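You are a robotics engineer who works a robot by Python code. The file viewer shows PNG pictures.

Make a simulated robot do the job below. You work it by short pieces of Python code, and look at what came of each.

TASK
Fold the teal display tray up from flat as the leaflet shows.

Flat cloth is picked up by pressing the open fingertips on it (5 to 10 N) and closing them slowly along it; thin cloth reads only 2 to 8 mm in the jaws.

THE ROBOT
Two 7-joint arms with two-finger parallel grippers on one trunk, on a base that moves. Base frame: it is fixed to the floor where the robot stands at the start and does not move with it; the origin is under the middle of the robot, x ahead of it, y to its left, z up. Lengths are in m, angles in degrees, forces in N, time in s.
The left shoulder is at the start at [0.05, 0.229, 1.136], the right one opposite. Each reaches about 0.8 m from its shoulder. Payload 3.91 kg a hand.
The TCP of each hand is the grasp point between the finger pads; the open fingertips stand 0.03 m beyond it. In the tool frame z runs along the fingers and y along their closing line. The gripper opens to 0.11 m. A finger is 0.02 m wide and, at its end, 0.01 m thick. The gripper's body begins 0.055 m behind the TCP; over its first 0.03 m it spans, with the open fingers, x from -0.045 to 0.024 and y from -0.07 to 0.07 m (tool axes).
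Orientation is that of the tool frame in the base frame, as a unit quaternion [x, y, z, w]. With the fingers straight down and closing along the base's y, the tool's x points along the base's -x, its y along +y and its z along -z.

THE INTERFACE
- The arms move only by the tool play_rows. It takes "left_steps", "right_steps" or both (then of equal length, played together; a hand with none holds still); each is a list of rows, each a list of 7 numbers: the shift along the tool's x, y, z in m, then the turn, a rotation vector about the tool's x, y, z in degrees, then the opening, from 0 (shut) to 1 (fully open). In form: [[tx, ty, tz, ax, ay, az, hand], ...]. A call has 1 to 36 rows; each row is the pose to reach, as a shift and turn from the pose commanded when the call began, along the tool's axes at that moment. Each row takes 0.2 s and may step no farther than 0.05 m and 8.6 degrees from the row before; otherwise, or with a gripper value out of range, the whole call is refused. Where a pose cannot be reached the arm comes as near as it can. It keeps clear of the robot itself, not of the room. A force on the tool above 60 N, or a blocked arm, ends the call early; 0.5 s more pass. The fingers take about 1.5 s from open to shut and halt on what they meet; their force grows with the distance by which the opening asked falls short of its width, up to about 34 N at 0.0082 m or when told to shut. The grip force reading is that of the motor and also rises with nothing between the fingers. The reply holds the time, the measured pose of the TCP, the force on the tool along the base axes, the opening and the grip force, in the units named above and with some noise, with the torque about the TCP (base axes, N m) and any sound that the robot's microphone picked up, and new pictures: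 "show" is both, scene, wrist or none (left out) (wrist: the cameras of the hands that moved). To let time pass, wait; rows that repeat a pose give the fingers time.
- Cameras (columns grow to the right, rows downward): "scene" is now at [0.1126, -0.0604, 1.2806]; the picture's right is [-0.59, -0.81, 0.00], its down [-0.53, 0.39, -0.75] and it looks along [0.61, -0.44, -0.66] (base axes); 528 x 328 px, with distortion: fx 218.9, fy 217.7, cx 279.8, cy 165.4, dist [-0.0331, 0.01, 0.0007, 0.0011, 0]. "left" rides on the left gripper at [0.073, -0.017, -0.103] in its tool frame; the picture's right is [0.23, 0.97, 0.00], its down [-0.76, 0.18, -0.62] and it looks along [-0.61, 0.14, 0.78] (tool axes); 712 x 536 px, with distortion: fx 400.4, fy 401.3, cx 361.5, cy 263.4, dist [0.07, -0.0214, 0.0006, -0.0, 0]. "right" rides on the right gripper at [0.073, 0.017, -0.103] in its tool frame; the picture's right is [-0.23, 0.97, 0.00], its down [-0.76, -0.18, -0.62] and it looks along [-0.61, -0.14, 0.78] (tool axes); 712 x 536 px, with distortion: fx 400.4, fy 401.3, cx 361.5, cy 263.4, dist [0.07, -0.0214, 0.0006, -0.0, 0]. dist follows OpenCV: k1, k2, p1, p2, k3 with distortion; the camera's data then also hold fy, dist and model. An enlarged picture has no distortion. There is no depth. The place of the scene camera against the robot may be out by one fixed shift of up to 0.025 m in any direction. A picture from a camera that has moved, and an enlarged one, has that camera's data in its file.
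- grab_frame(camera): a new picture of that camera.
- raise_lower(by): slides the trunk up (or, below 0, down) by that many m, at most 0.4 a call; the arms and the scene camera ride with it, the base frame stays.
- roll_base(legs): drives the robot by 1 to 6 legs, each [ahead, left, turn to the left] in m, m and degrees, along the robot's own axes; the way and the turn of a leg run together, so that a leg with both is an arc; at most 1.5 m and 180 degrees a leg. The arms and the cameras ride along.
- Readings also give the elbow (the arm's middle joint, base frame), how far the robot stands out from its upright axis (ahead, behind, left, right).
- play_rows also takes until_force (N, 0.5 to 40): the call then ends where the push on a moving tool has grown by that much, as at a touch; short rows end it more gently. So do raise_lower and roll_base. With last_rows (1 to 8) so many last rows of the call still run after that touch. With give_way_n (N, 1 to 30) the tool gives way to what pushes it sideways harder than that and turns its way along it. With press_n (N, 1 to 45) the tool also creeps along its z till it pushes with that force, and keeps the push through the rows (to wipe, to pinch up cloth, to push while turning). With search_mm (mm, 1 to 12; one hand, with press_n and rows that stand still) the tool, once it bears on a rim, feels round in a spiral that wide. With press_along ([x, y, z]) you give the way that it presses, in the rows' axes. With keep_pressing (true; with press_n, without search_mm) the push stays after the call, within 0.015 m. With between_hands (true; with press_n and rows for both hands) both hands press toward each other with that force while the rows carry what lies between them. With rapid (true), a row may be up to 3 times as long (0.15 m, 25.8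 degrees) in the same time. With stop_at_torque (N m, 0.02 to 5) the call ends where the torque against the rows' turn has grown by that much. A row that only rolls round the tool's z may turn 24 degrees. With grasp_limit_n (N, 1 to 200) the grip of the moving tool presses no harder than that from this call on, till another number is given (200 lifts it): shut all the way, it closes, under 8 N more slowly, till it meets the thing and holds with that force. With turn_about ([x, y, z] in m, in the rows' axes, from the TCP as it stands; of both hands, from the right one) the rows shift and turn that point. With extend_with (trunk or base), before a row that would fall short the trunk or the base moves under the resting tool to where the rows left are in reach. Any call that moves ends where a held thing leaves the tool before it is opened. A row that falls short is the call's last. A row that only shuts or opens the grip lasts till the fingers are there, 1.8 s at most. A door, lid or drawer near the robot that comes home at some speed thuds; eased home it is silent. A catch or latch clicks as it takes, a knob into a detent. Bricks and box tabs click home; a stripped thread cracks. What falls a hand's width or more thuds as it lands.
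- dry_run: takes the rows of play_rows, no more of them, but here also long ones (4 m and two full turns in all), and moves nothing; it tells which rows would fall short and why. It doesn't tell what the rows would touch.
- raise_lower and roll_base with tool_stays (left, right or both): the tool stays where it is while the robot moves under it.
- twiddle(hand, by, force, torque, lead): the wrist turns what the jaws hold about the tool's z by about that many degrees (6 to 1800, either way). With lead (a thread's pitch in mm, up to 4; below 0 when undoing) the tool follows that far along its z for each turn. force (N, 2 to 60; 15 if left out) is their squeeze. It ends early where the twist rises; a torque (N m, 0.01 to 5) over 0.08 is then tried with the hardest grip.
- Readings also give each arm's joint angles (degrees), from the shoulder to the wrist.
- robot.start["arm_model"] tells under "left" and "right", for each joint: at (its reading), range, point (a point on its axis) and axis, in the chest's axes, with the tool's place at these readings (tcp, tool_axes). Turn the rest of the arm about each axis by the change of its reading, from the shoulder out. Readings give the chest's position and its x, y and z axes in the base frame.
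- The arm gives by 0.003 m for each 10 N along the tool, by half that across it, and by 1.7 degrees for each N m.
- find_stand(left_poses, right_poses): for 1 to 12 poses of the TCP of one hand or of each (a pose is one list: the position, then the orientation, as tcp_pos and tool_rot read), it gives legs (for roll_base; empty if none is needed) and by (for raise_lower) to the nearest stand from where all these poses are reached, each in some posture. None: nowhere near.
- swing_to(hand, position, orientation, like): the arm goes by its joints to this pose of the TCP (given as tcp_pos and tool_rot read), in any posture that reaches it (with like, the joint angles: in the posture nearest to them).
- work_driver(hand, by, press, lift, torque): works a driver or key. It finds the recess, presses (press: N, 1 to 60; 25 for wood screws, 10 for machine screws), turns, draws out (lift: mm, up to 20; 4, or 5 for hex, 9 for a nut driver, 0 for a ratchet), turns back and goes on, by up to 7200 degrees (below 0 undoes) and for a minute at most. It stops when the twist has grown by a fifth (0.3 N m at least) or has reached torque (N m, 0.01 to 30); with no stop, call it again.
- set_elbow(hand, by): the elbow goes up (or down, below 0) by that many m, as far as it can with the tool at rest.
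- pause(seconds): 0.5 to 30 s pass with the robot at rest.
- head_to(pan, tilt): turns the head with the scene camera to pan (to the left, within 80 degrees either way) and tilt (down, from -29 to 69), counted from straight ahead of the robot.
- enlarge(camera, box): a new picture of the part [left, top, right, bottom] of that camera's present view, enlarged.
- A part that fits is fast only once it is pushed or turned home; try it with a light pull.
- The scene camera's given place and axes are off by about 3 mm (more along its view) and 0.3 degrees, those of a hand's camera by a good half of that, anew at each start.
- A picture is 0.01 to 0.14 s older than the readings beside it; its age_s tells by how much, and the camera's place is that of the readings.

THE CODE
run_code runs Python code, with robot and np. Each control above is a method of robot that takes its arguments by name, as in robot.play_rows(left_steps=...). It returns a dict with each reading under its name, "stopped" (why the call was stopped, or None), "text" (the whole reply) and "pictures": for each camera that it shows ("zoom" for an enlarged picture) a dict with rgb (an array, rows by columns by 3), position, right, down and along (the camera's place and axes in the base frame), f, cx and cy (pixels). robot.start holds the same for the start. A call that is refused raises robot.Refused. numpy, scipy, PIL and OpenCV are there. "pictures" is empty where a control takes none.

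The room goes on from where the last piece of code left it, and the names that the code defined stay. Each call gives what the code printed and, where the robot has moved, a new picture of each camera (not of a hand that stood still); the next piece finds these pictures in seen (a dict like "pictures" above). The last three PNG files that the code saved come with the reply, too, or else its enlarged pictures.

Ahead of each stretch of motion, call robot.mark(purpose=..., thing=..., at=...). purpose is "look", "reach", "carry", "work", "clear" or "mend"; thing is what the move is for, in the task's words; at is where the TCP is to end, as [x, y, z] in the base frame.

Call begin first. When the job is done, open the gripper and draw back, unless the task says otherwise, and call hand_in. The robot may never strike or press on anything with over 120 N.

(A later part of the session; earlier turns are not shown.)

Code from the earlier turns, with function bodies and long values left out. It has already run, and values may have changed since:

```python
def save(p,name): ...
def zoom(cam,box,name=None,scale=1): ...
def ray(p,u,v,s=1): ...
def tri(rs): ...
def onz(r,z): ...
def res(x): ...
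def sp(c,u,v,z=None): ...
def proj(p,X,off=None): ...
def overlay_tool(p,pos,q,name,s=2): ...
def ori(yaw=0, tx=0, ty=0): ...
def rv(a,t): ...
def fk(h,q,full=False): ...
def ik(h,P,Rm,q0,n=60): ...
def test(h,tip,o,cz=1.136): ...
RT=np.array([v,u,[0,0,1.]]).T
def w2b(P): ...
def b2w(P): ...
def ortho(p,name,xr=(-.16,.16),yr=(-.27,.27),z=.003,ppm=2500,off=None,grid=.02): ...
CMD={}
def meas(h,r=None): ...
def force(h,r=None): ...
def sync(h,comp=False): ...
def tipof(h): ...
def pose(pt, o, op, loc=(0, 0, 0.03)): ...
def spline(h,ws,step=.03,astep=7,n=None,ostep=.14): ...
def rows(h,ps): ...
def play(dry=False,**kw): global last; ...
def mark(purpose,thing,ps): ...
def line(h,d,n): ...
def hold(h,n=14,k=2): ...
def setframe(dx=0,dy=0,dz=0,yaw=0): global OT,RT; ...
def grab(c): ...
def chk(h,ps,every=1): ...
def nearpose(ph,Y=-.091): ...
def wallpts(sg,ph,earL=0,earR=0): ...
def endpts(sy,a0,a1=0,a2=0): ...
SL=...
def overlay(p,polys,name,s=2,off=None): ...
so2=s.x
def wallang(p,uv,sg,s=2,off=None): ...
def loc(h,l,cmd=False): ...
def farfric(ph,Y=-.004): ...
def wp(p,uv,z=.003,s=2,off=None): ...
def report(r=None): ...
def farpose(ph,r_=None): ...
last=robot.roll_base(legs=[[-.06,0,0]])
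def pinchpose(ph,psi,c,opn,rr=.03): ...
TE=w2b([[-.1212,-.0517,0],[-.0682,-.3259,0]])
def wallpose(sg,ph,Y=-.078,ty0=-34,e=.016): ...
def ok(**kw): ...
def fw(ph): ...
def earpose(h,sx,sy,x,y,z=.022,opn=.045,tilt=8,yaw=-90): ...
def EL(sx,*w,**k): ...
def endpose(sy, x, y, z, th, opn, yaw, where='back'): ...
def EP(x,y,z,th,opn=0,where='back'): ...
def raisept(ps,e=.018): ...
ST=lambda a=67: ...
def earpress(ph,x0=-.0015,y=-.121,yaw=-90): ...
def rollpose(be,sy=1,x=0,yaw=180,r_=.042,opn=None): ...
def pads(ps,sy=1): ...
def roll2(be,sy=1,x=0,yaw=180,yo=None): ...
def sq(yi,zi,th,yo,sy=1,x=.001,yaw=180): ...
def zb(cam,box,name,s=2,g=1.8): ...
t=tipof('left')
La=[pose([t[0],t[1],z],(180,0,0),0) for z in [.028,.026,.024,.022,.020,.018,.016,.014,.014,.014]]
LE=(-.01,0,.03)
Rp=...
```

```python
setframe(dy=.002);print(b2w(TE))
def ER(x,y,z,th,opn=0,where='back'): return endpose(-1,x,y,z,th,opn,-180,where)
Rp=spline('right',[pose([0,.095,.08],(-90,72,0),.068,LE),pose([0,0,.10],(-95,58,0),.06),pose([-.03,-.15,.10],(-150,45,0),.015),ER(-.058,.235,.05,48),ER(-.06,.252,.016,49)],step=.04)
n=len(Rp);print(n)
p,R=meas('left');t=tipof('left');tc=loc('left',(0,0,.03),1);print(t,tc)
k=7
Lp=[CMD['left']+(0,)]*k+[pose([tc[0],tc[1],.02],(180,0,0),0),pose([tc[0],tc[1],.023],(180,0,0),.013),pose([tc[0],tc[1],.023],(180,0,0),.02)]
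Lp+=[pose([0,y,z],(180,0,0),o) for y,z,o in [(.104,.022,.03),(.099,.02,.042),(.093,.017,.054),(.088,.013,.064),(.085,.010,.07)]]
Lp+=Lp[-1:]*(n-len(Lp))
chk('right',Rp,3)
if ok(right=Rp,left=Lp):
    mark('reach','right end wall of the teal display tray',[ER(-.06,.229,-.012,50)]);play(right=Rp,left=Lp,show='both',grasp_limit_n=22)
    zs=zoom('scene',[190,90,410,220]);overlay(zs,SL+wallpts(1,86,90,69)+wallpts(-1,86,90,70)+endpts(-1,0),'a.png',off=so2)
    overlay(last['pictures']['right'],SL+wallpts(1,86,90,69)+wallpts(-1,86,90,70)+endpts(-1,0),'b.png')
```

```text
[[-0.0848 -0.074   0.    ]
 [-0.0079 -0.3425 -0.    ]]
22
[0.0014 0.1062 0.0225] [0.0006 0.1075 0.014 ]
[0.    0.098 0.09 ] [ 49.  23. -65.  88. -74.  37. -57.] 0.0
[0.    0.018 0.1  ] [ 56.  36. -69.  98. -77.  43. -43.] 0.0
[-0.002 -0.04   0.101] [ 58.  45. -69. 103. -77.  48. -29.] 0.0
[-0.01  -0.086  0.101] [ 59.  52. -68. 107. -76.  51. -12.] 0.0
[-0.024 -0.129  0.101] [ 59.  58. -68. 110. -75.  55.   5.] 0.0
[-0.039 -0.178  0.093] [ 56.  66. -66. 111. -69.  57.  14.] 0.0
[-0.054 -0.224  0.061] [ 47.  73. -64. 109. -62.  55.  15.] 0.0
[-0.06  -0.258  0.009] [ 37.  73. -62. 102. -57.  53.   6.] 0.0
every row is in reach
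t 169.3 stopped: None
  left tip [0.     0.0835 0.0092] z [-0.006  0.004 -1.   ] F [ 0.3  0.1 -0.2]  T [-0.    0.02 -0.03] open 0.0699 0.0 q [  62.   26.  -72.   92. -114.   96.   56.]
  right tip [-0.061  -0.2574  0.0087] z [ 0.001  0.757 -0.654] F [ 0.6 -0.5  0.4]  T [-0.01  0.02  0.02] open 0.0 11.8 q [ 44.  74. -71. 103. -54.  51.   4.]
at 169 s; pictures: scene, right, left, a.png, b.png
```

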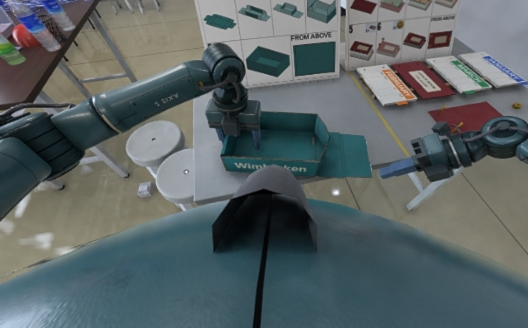

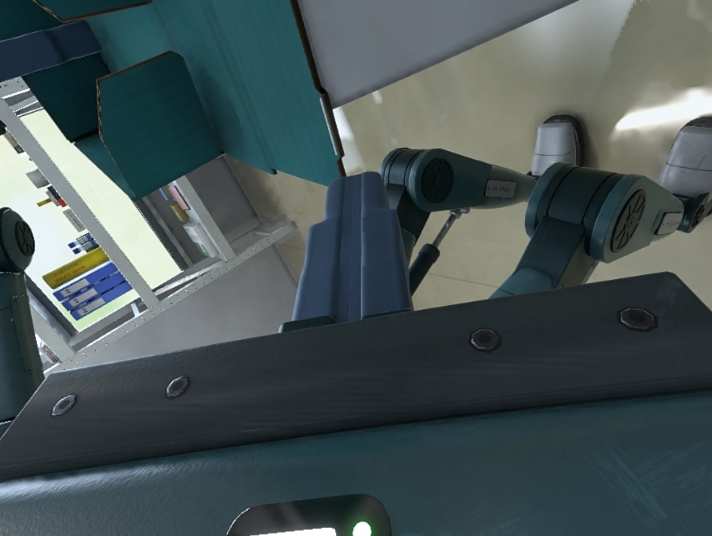

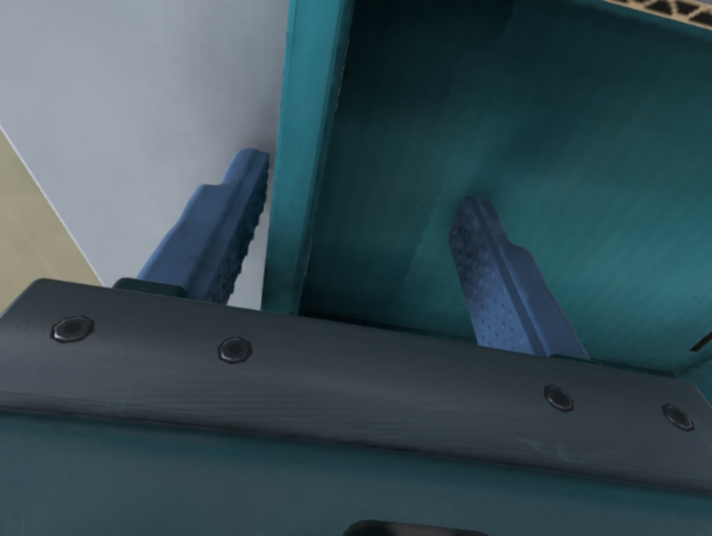

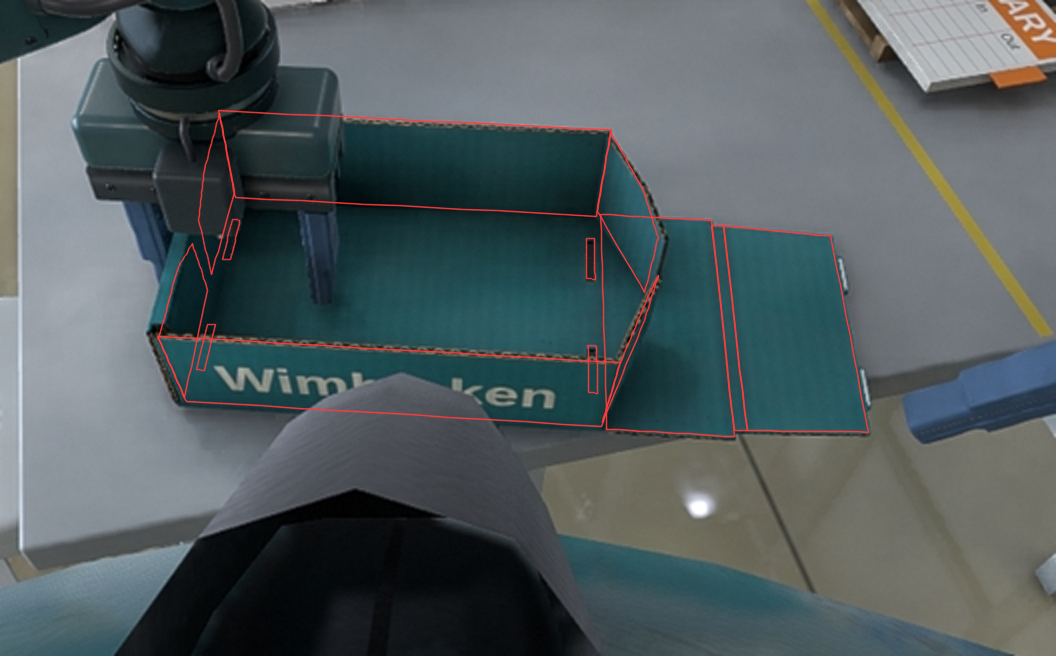

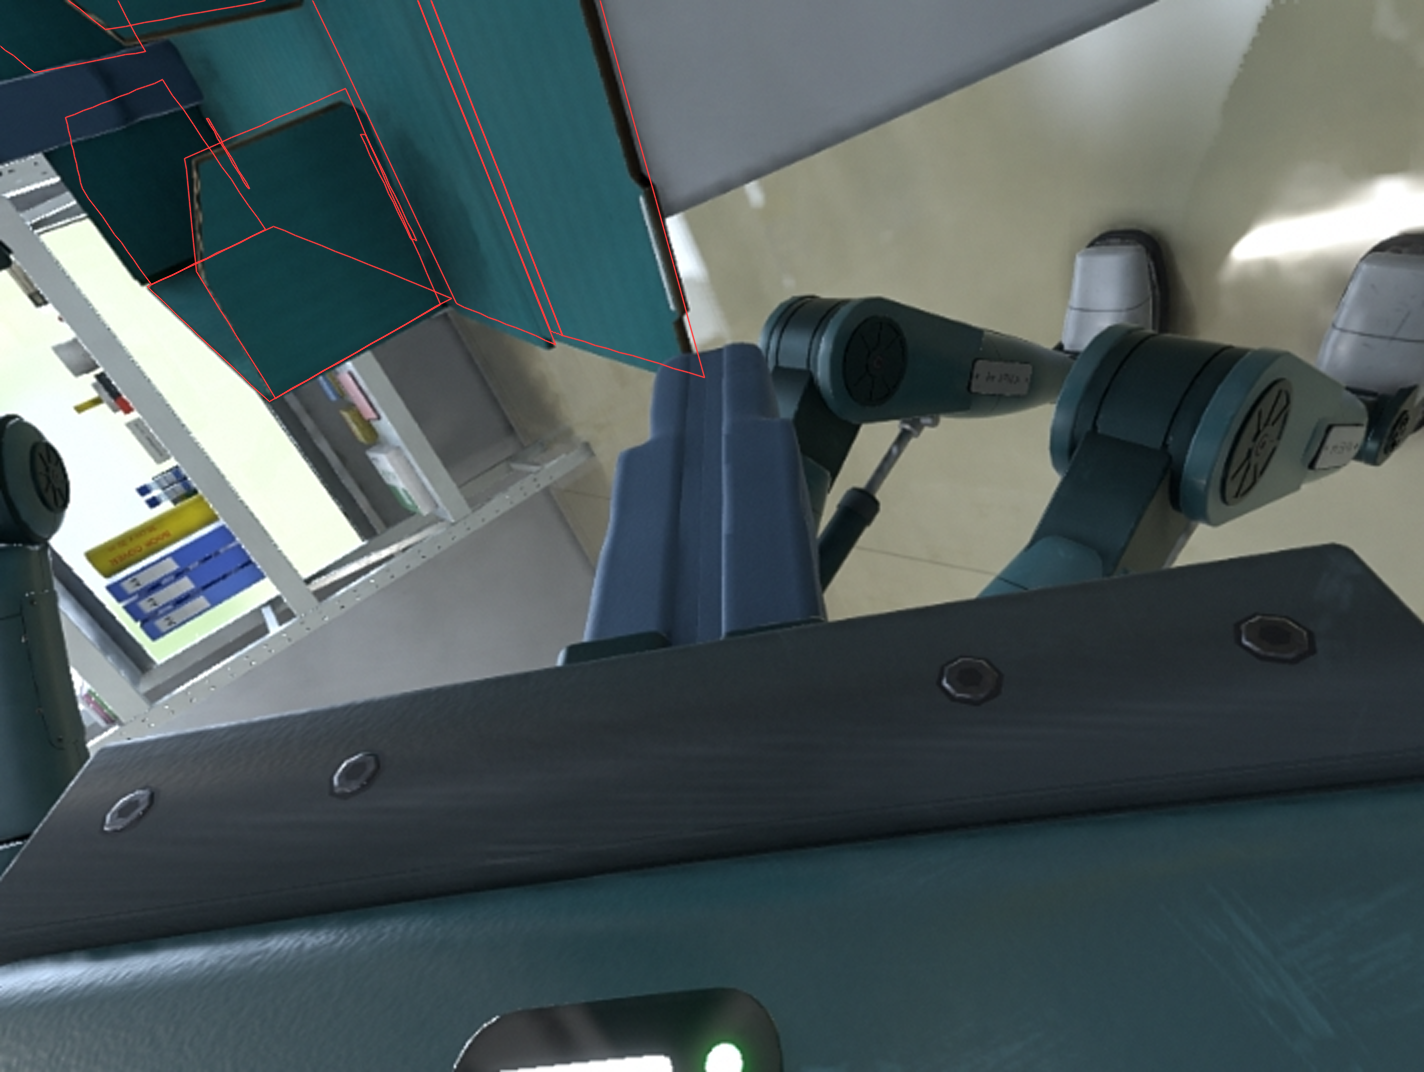

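```python
sync('left');sync('right')
Ld=[pose([0,.0835,z],(180,0,0),.07) for z in (.006,.003,.001)]
mark('work','hold the teal display tray down',Ld);play(left=Ld);hold('left',20)
Rp=spline('right',[ER(-.052,.21,.03,38),ER(-.038,.135,.028,22),ER(-.036,.108,.028,20),ER(-.036,.086,.028,20)],step=.022)
mark('work','fold the near right ear further in',[ER(-.046,.065,.028,20)]);play(right=Rp);sync('right',True)
Ra=[ER(-x_,y,.028,20) for x_,y in [(.037,.080),(.0385,.075),(.0405,.071),(.043,.0675),(.046,.065),(.046,.065),(.046,.065)]]
play(right=Ra,until_force=5,show='both')
ST=lambda a,b: SL+wallpts(1,86,90,a)+wallpts(-1,86,90,b)
zs=zoom('scene',[190,90,410,220]);overlay(zs,ST(66,158),'a.png',off=so2)
overlay(last['pictures']['right'],ST(66,158),'b.png')
```

```text
t 170.4 stopped: None
  left tip [0.0001 0.0847 0.0033] z [ 0.003 -0.01  -1.   ] F [ 0.8 -0.4  1.3]  T [-0.06  0.   -0.03] open 0.0702 0.0 q [  61.   27.  -72.   92. -115.   94.   56.]
  right tip [-0.0611 -0.2575  0.009 ] z [ 0.001  0.757 -0.654] F [0.1 0.2 0.3]  T [0.02 0.   0.03] open 0.0 12.4 q [ 44.  74. -71. 103. -54.  51.   5.]
t 171.0 stopped: None
  left tip [-0.0005  0.0841  0.002 ] z [ 0.008 -0.018 -1.   ] F [-3.5  3.8 18.1] ('mean', array([-2.1,  2. , 12.1])) T [-0.58  0.16 -0.08] open 0.0694 0.0 q [  61.   27.  -71.   91. -115.   94.   55.]
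  right tip [-0.0624 -0.2581  0.0106] z [ 0.004  0.756 -0.655] F [ 0.1 -0.4 -0.1] ('mean', array([-0.1, -0. ,  0.5])) T [-0.    0.02 -0.03] open 0.0 12.3 q [ 44.  74. -71. 103. -54.  51.   5.]
  > left_still pressing with: 20
t 174.4 stopped: None
  left tip [-0.0003  0.0841  0.0016] z [ 0.009 -0.029 -1.   ] F [-2.7  3.6 19.3]  T [-0.67  0.12 -0.09] open 0.0697 0.0 q [  61.   27.  -71.   92. -115.   93.   55.]
  right tip [-0.0337 -0.0962  0.0253] z [ 0.004  0.337 -0.942] F [ 0.3 -1.   0.6]  T [-0.03  0.01 -0.01] open 0.0 12.8 q [  68.   40.  -82.  107. -101.   70.   69.]
  > left_still pressing with: 20
t 176.1 stopped: None
  left tip [-0.0003  0.0841  0.0016] z [ 0.009 -0.029 -1.   ] F [-2.9  2.8 19.1] ('mean', array([-2.9,  3. , 19.1])) T [-0.65  0.16 -0.14] open 0.0697 0.0 q [  61.   27.  -71.   92. -115.   93.   55.]
  right tip [-0.0481 -0.0727  0.0257] z [-0.002  0.342 -0.94 ] F [ 0.3 -1.  -0.2] ('mean', array([ 0.1, -0.6,  0. ])) T [-0.03 -0.01  0.03] open 0.0 11.7 q [  68.   38.  -83.  108. -103.   70.   73.]
  > left_still pressing with: 20
at 176 s; pictures: scene, right, left, a.png, b.png
```

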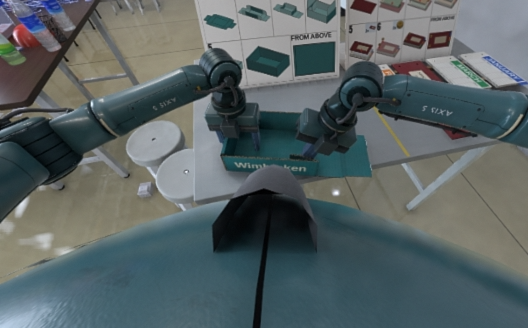

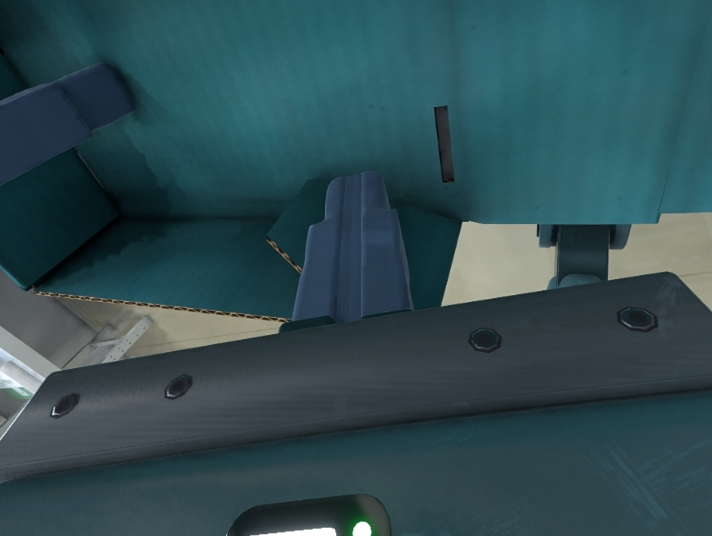

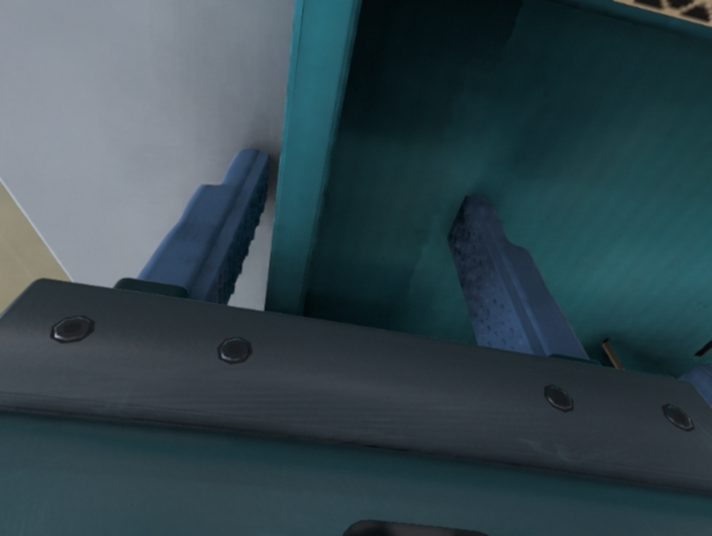

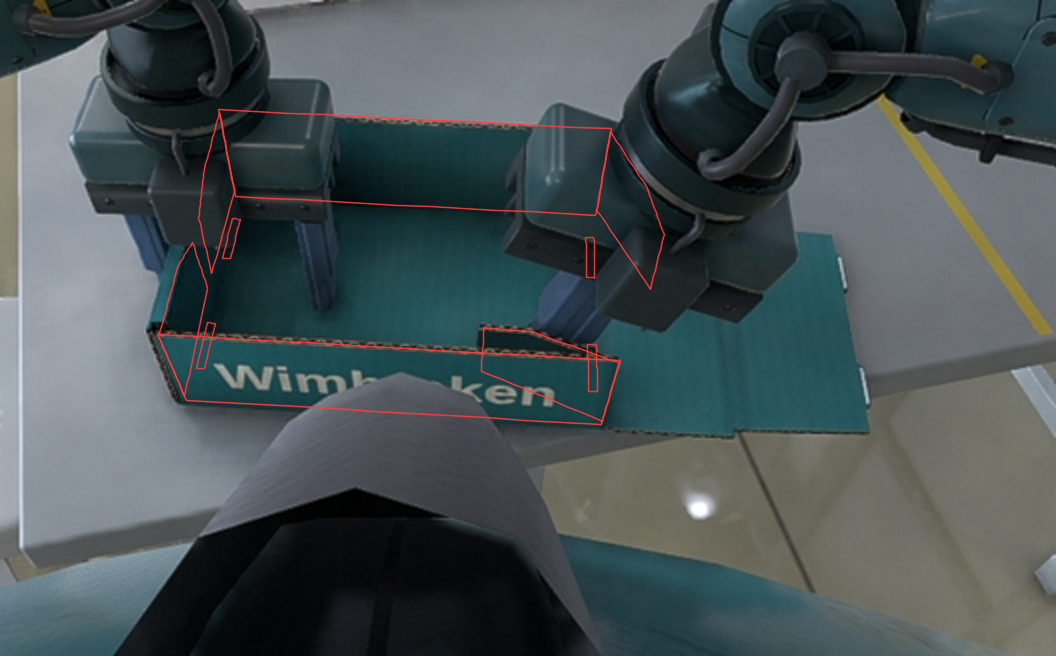

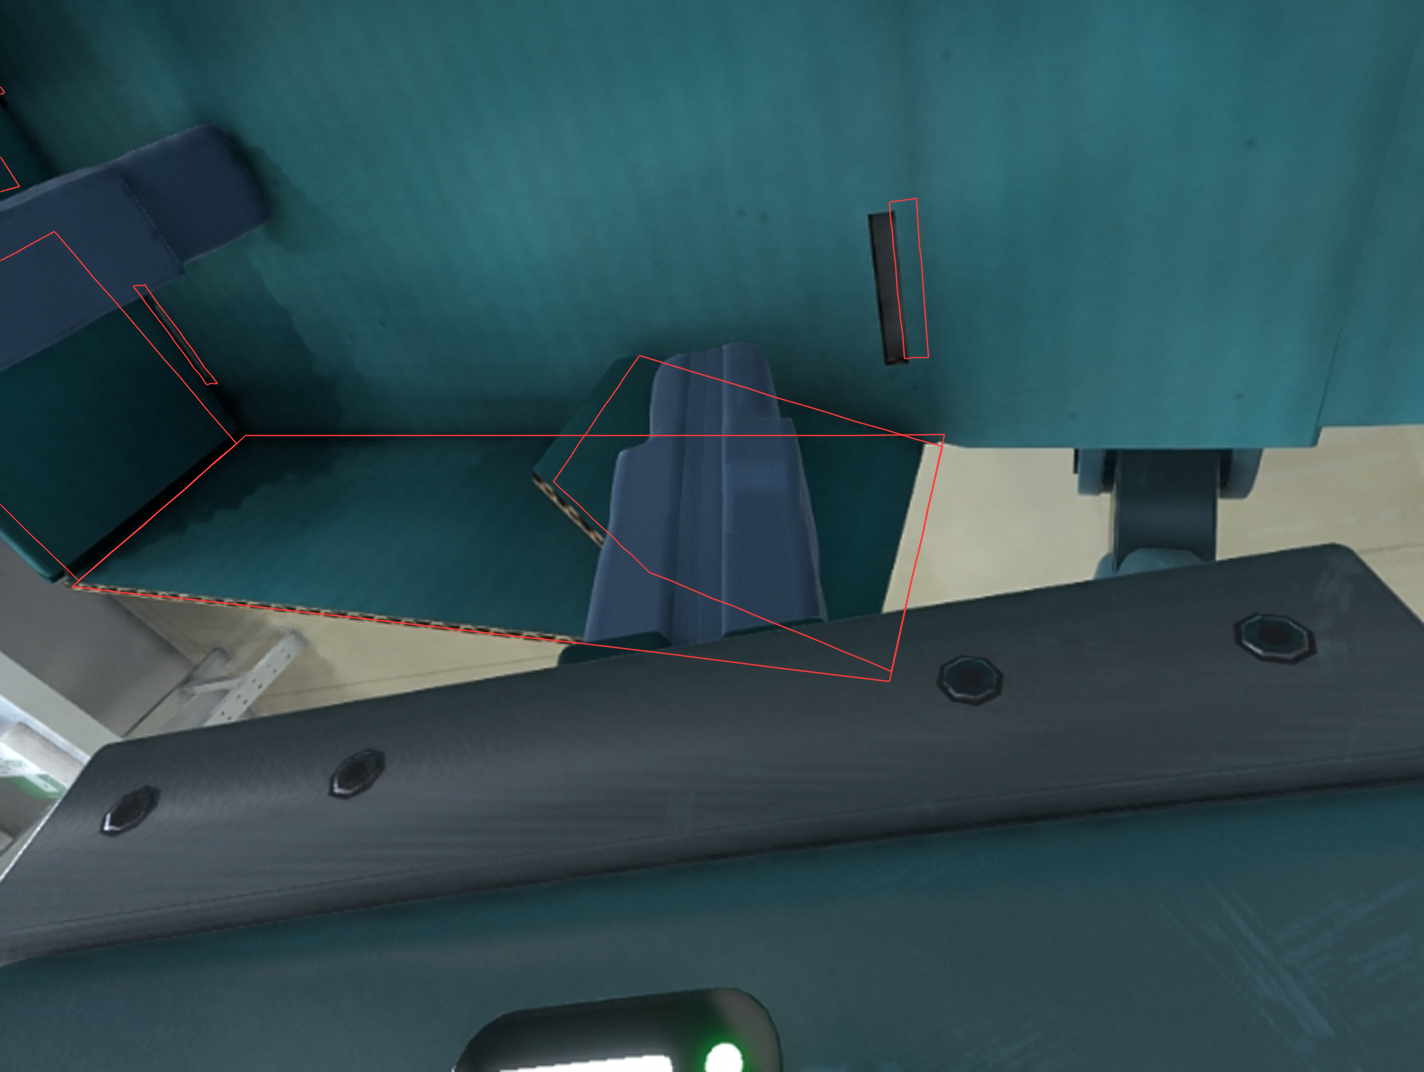

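```python
setframe(dx=-.001,dy=.003);sync('right')
Rp=spline('right',[ER(-.03,.10,.028,20),ER(-.012,.135,.028,20),ER(.018,.145,.028,20),ER(.036,.130,.028,20),ER(.036,.108,.028,20),ER(.036,.088,.028,20)],step=.022)
mark('work','fold the far right ear further in',[ER(.046,.066,.028,20)]);play(right=Rp);print(tipof('right'),loc('right',(0,0,.03),1))
Ra=[ER(x_,y,.028,20) for x_,y in [(.037,.081),(.0385,.076),(.0405,.072),(.043,.0685),(.046,.066),(.046,.066),(.046,.066)]]
play(right=Ra,until_force=5,show='both')
zs=zoom('scene',[190,90,410,220]);overlay(zs,ST(156,86),'a.png',off=so2)
overlay(last['pictures']['right'],ST(156,86),'b.png')
```

```text
t 178.7 stopped: None
  left tip [0.0007 0.0811 0.0016] z [ 0.009 -0.029 -1.   ] F [-2.6  3.7 20.1]  T [-0.64  0.14 -0.15] open 0.0697 0.0 q [  61.   27.  -71.   92. -115.   93.   55.]
  right tip [ 0.0358 -0.097   0.0266] z [-0.003  0.343 -0.939] F [-0.5 -1.  -0.3]  T [-0.04  0.04 -0.01] open 0.0 12.7 q [ 70.  34. -81.  90. -95.  71.  56.]
  > left_still pressing with: 20
[ 0.0358 -0.097   0.0266] [ 0.036  -0.0965  0.0249]
t 180.3 stopped: None
  left tip [0.0007 0.0811 0.0016] z [ 0.009 -0.029 -1.   ] F [-2.3  3.  18.5] ('mean', array([-2.7,  2.3, 19.7])) T [-0.64  0.12 -0.15] open 0.0697 0.1 q [  61.   27.  -71.   92. -115.   93.   55.]
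  right tip [ 0.046  -0.0731  0.0244] z [-0.004  0.344 -0.939] F [ 0.5 -0.  -1.2] ('mean', array([-0.1, -0.8, -0.3])) T [-0.04  0.01  0.  ] open 0.0 12.0 q [ 71.  30. -81.  85. -96.  71.  56.]
  > left_still pressing with: 20
at 180 s; pictures: scene, right, a.png, b.png
```

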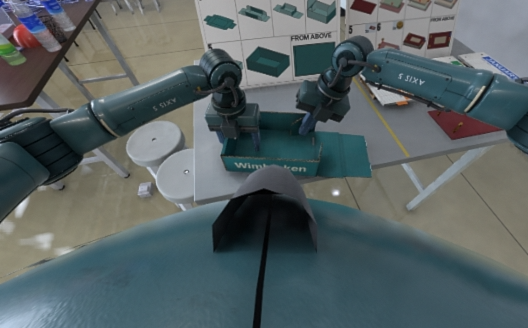

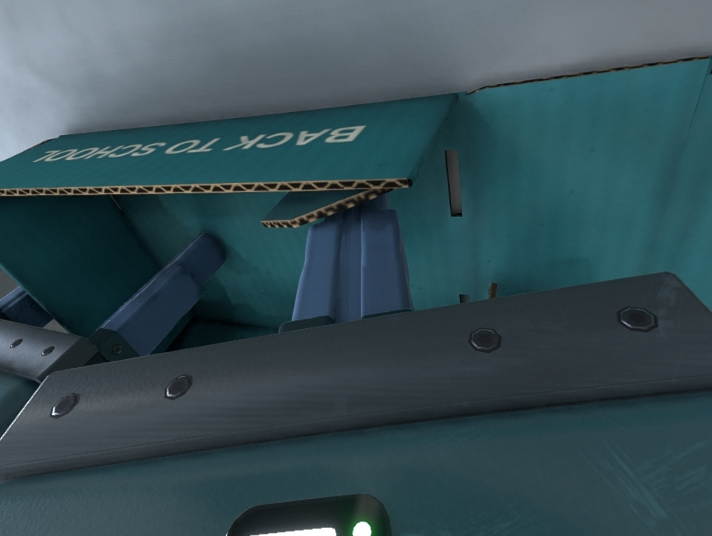

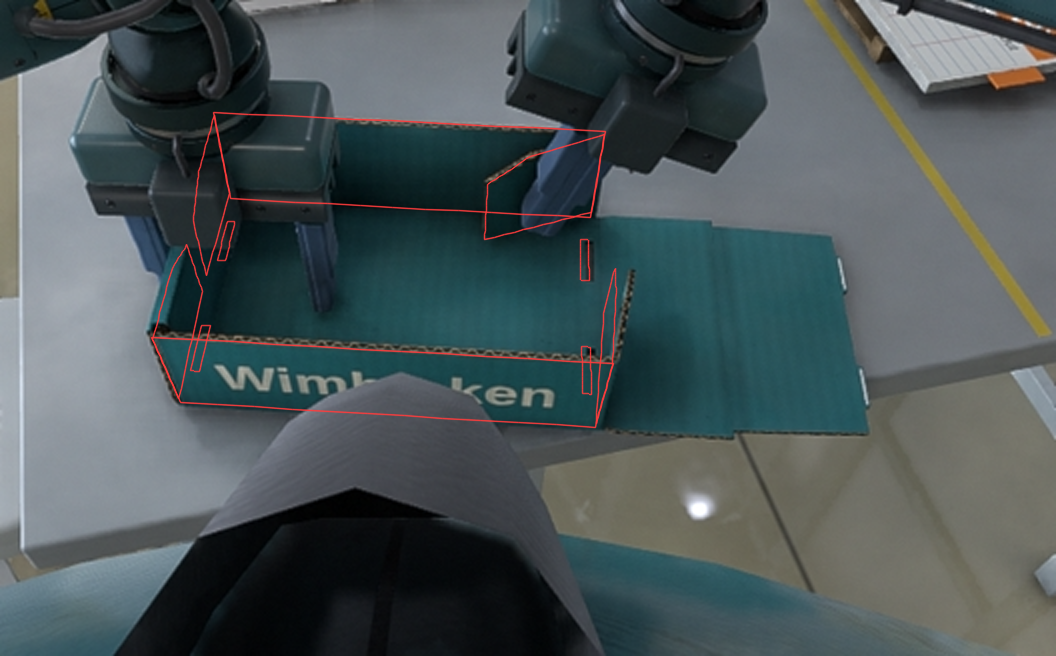

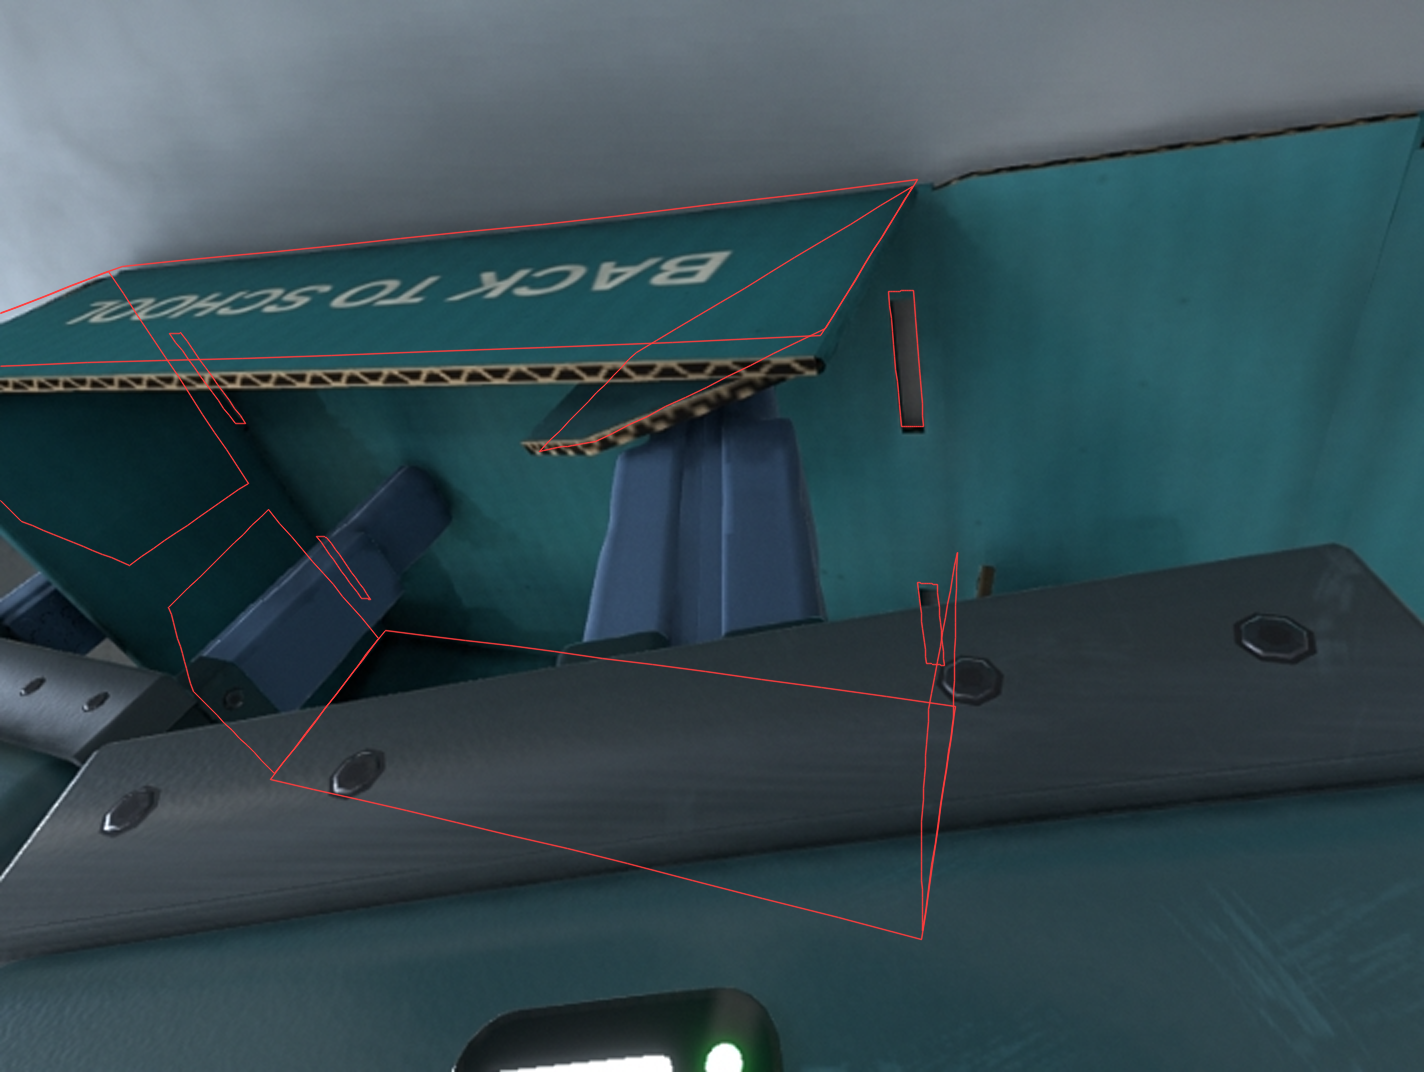

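```python
so2=so2+RT@[0,.003,0]
Rp=spline('right',[ER(.034,.10,.028,21),ER(.012,.16,.03,30),ER(-.05,.24,.026,46),ER(-.057,.252,.012,49)],step=.028)
mark('reach','right end wall of the teal display tray',[ER(-.058,.23,-.013,50)]);play(right=Rp,show='wrist');sync('right')
overlay(last['pictures']['right'],ST(82,81)+endpts(-1,0),'a.png',1)
Rp=spline('right',[ER(-.058,.247,-.003,50),ER(-.058,.231,-.013,50)],step=.012);play(right=Rp)
Ra=[ER(-.058,*raisept(x)) for x in [2,6,11,17,23,29,35,41,47,47,47]]
mark('work','raise the right end wall',[ER(0,*raisept(95))]);play(right=Ra,show='both')
zs=zoom('scene',[190,90,410,220]);overlay(zs,ST(82,81)+endpts(-1,42,5,5),'b.png',off=so2)
```

```text
t 183.2 stopped: None
  left tip [0.0007 0.081  0.0016] z [ 0.007 -0.029 -1.   ] F [-2.1  2.3 19.3]  T [-0.68  0.16 -0.14] open 0.0698 0.0 q [  61.   27.  -71.   92. -115.   93.   55.]
  right tip [-0.0557 -0.2579  0.0047] z [ 0.002  0.759 -0.651] F [ 0.6  0.3 -0.7]  T [-0.01  0.    0.  ] open 0.0 12.2 q [ 41.  73. -67. 101. -55.  52.   4.]
  > left_still pressing with: 20
t 184.6 stopped: None
  left tip [0.0007 0.081  0.0016] z [ 0.007 -0.029 -1.   ] F [-2.4  2.5 19.1]  T [-0.65  0.12 -0.14] open 0.0697 0.0 q [  61.   27.  -71.   92. -115.   93.   55.]
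  right tip [-0.0585 -0.2361 -0.0206] z [-0.004  0.765 -0.644] F [ 0.6  0.2 -0.1]  T [-0.01  0.    0.  ] open 0.0 12.5 q [ 42.  69. -71. 100. -56.  48.   4.]
  > left_still pressing with: 20
t 186.9 stopped: None
  left tip [0.0008 0.0809 0.0017] z [ 0.009 -0.029 -1.   ] F [-2.1  2.9 19.9] ('mean', array([-2.8,  2.6, 19.2])) T [-0.61  0.13 -0.11] open 0.0697 0.1 q [  61.   27.  -71.   92. -115.   93.   55.]
  right tip [-0.0573 -0.195   0.0764] z [-0.006  0.737 -0.676] F [-1.1 -0.8  0.4] ('mean', array([-0.8, -1.6, -0.1])) T [-0.01 -0.02  0.05] open 0.0 12.5 q [ 53.  70. -69. 113. -65.  52.  29.]
  > left_still pressing with: 20
at 187 s; pictures: scene, right, a.png, b.png
```

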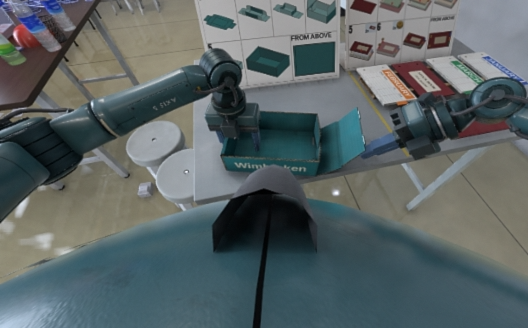

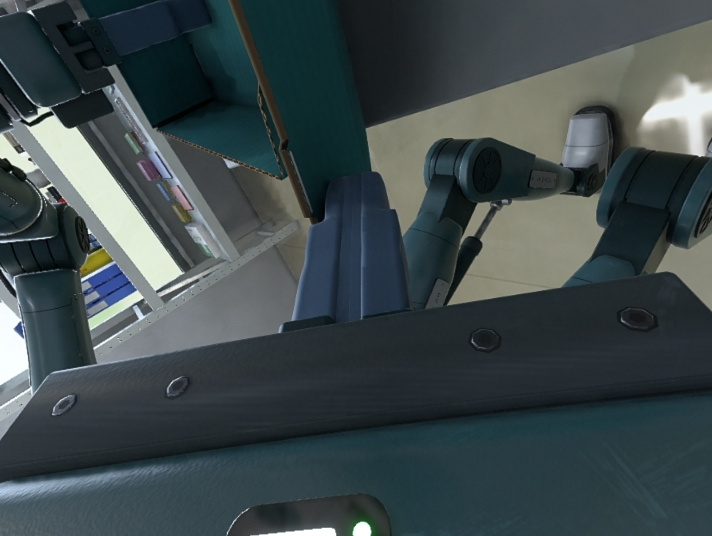

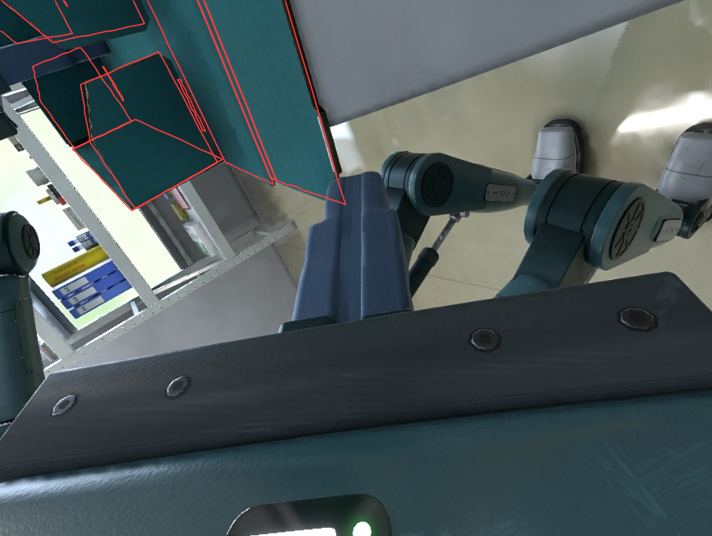

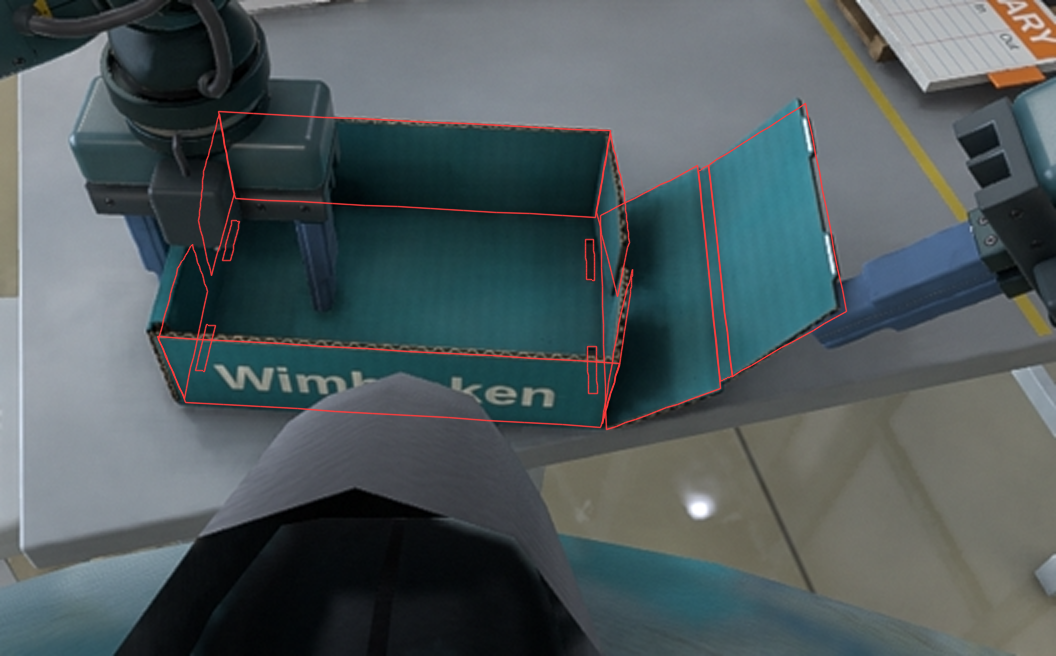

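```python
Ra=[ER(np.interp(x,[50,88],[-.058,0]),*raisept(x)) for x in [52,58,64,70,76,82,88,93]]+[rollpose(b,-1,0,-180) for b in [18,26,34,42,50,50,50]]
mark('work','raise the right end wall and roll it over the ears',[rollpose(160,-1,0,-180)]);play(right=Ra,show='both')
overlay(last['pictures']['right'],SL+endpts(-1,90,30,15),'a.png')
zs=zoom('scene',[190,80,410,210]);overlay(zs,SL+endpts(-1,90,30,15),'b.png',off=so2)
```

```text
t 190.0 stopped: None
  left tip [0.0008 0.081  0.0016] z [ 0.007 -0.029 -1.   ] F [-1.8  2.7 18.5] ('mean', array([-2.4,  2.6, 19.5])) T [-0.61  0.11 -0.13] open 0.0698 0.1 q [  61.   27.  -71.   92. -115.   93.   55.]
  right tip [ 0.002  -0.0963  0.0888] z [ 0.     0.463 -0.886] F [1.1 0.5 2.6] ('mean', array([1.1, 0. , 3.7])) T [ 0.13 -0.01 -0.05] open 0.0341 0.2 q [ 73.  43. -78. 103. -89.  69.  61.]
  > left_still pressing with: 20
at 190 s; pictures: scene, right, a.png, b.png
```

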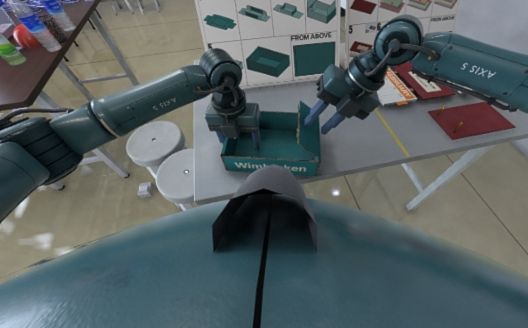

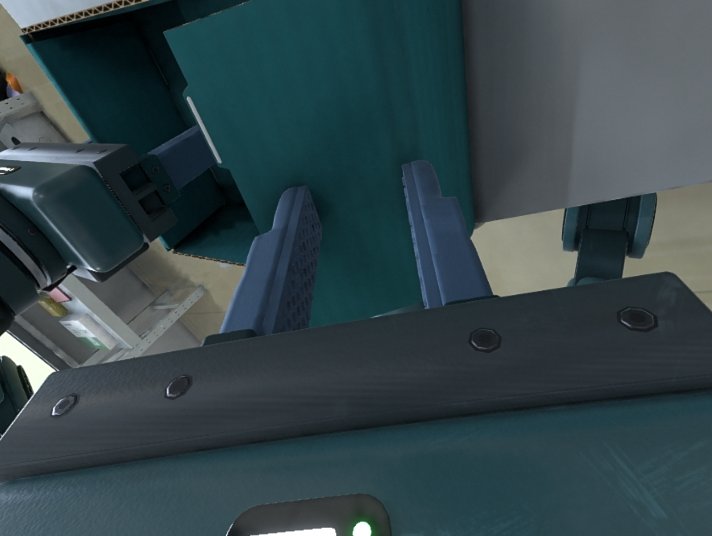

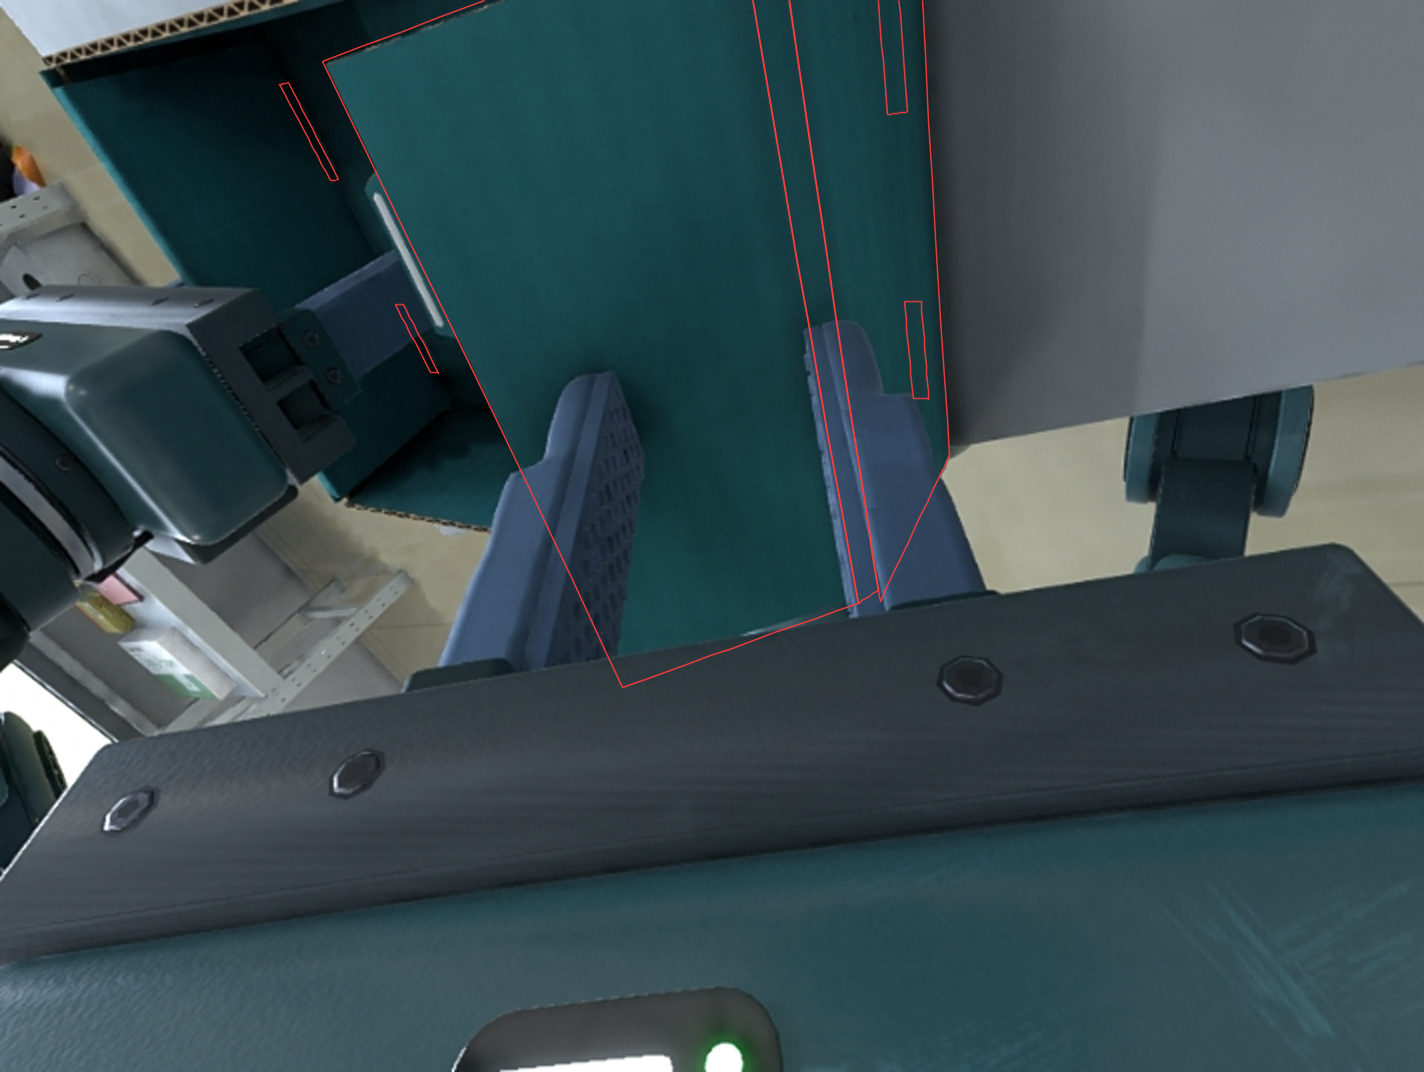

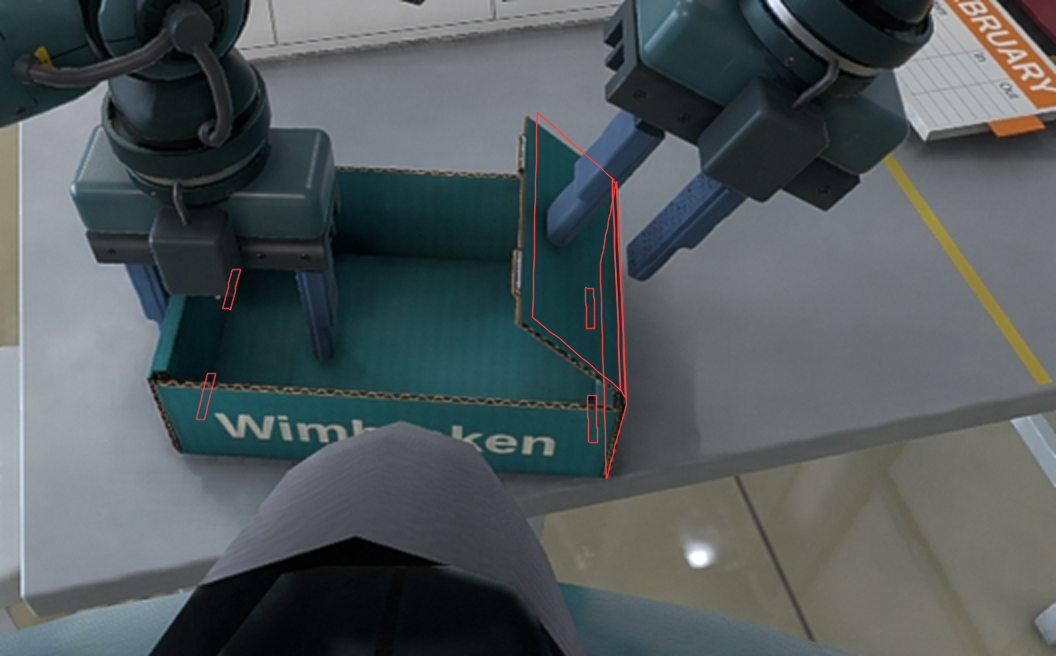

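```python
Ra=[roll2(b,-1,0,-180) for b in [58,66,75,84,93]]+[sq(*w,-1,0,-180) for w in [(.0672,.061,18,.1158),(.0685,.0545,16,.1148),(.0708,.048,13.5,.114),(.074,.042,11,.1133),(.0782,.0365,8,.1128),(.083,.032,5,.1122),(.087,.029,3,.1118),(.087,.029,3,.1118)]]
play(right=Ra,show='both')
print(pads(meas('right')+(last['right_opening']/.11,),-1))
overlay(last['pictures']['right'],SL+endpts(-1,90,85,72),'a.png')
zb('scene',[270,100,350,185],'b.png',g=1.4);
```

```text
t 192.9 stopped: None
  left tip [0.0009 0.081  0.0017] z [ 0.009 -0.029 -1.   ] F [-1.8  2.5 19.8]  T [-0.66  0.11 -0.11] open 0.0698 0.0 q [  61.   27.  -71.   92. -115.   93.   55.]
  right tip [ 0.0012 -0.0993  0.0287] z [ 0.001  0.042 -0.999] F [ 0.1 -1.7  5.5]  T [-0.02  0.01  0.01] open 0.0254 2.6 q [  77.   28.  -89.   95. -101.   84.   71.]
  > left_still pressing with: 20
(array([-0.0866,  0.0293]), array([-0.112 ,  0.0282]))
at 193 s; pictures: scene, right, a.png, b.png
```

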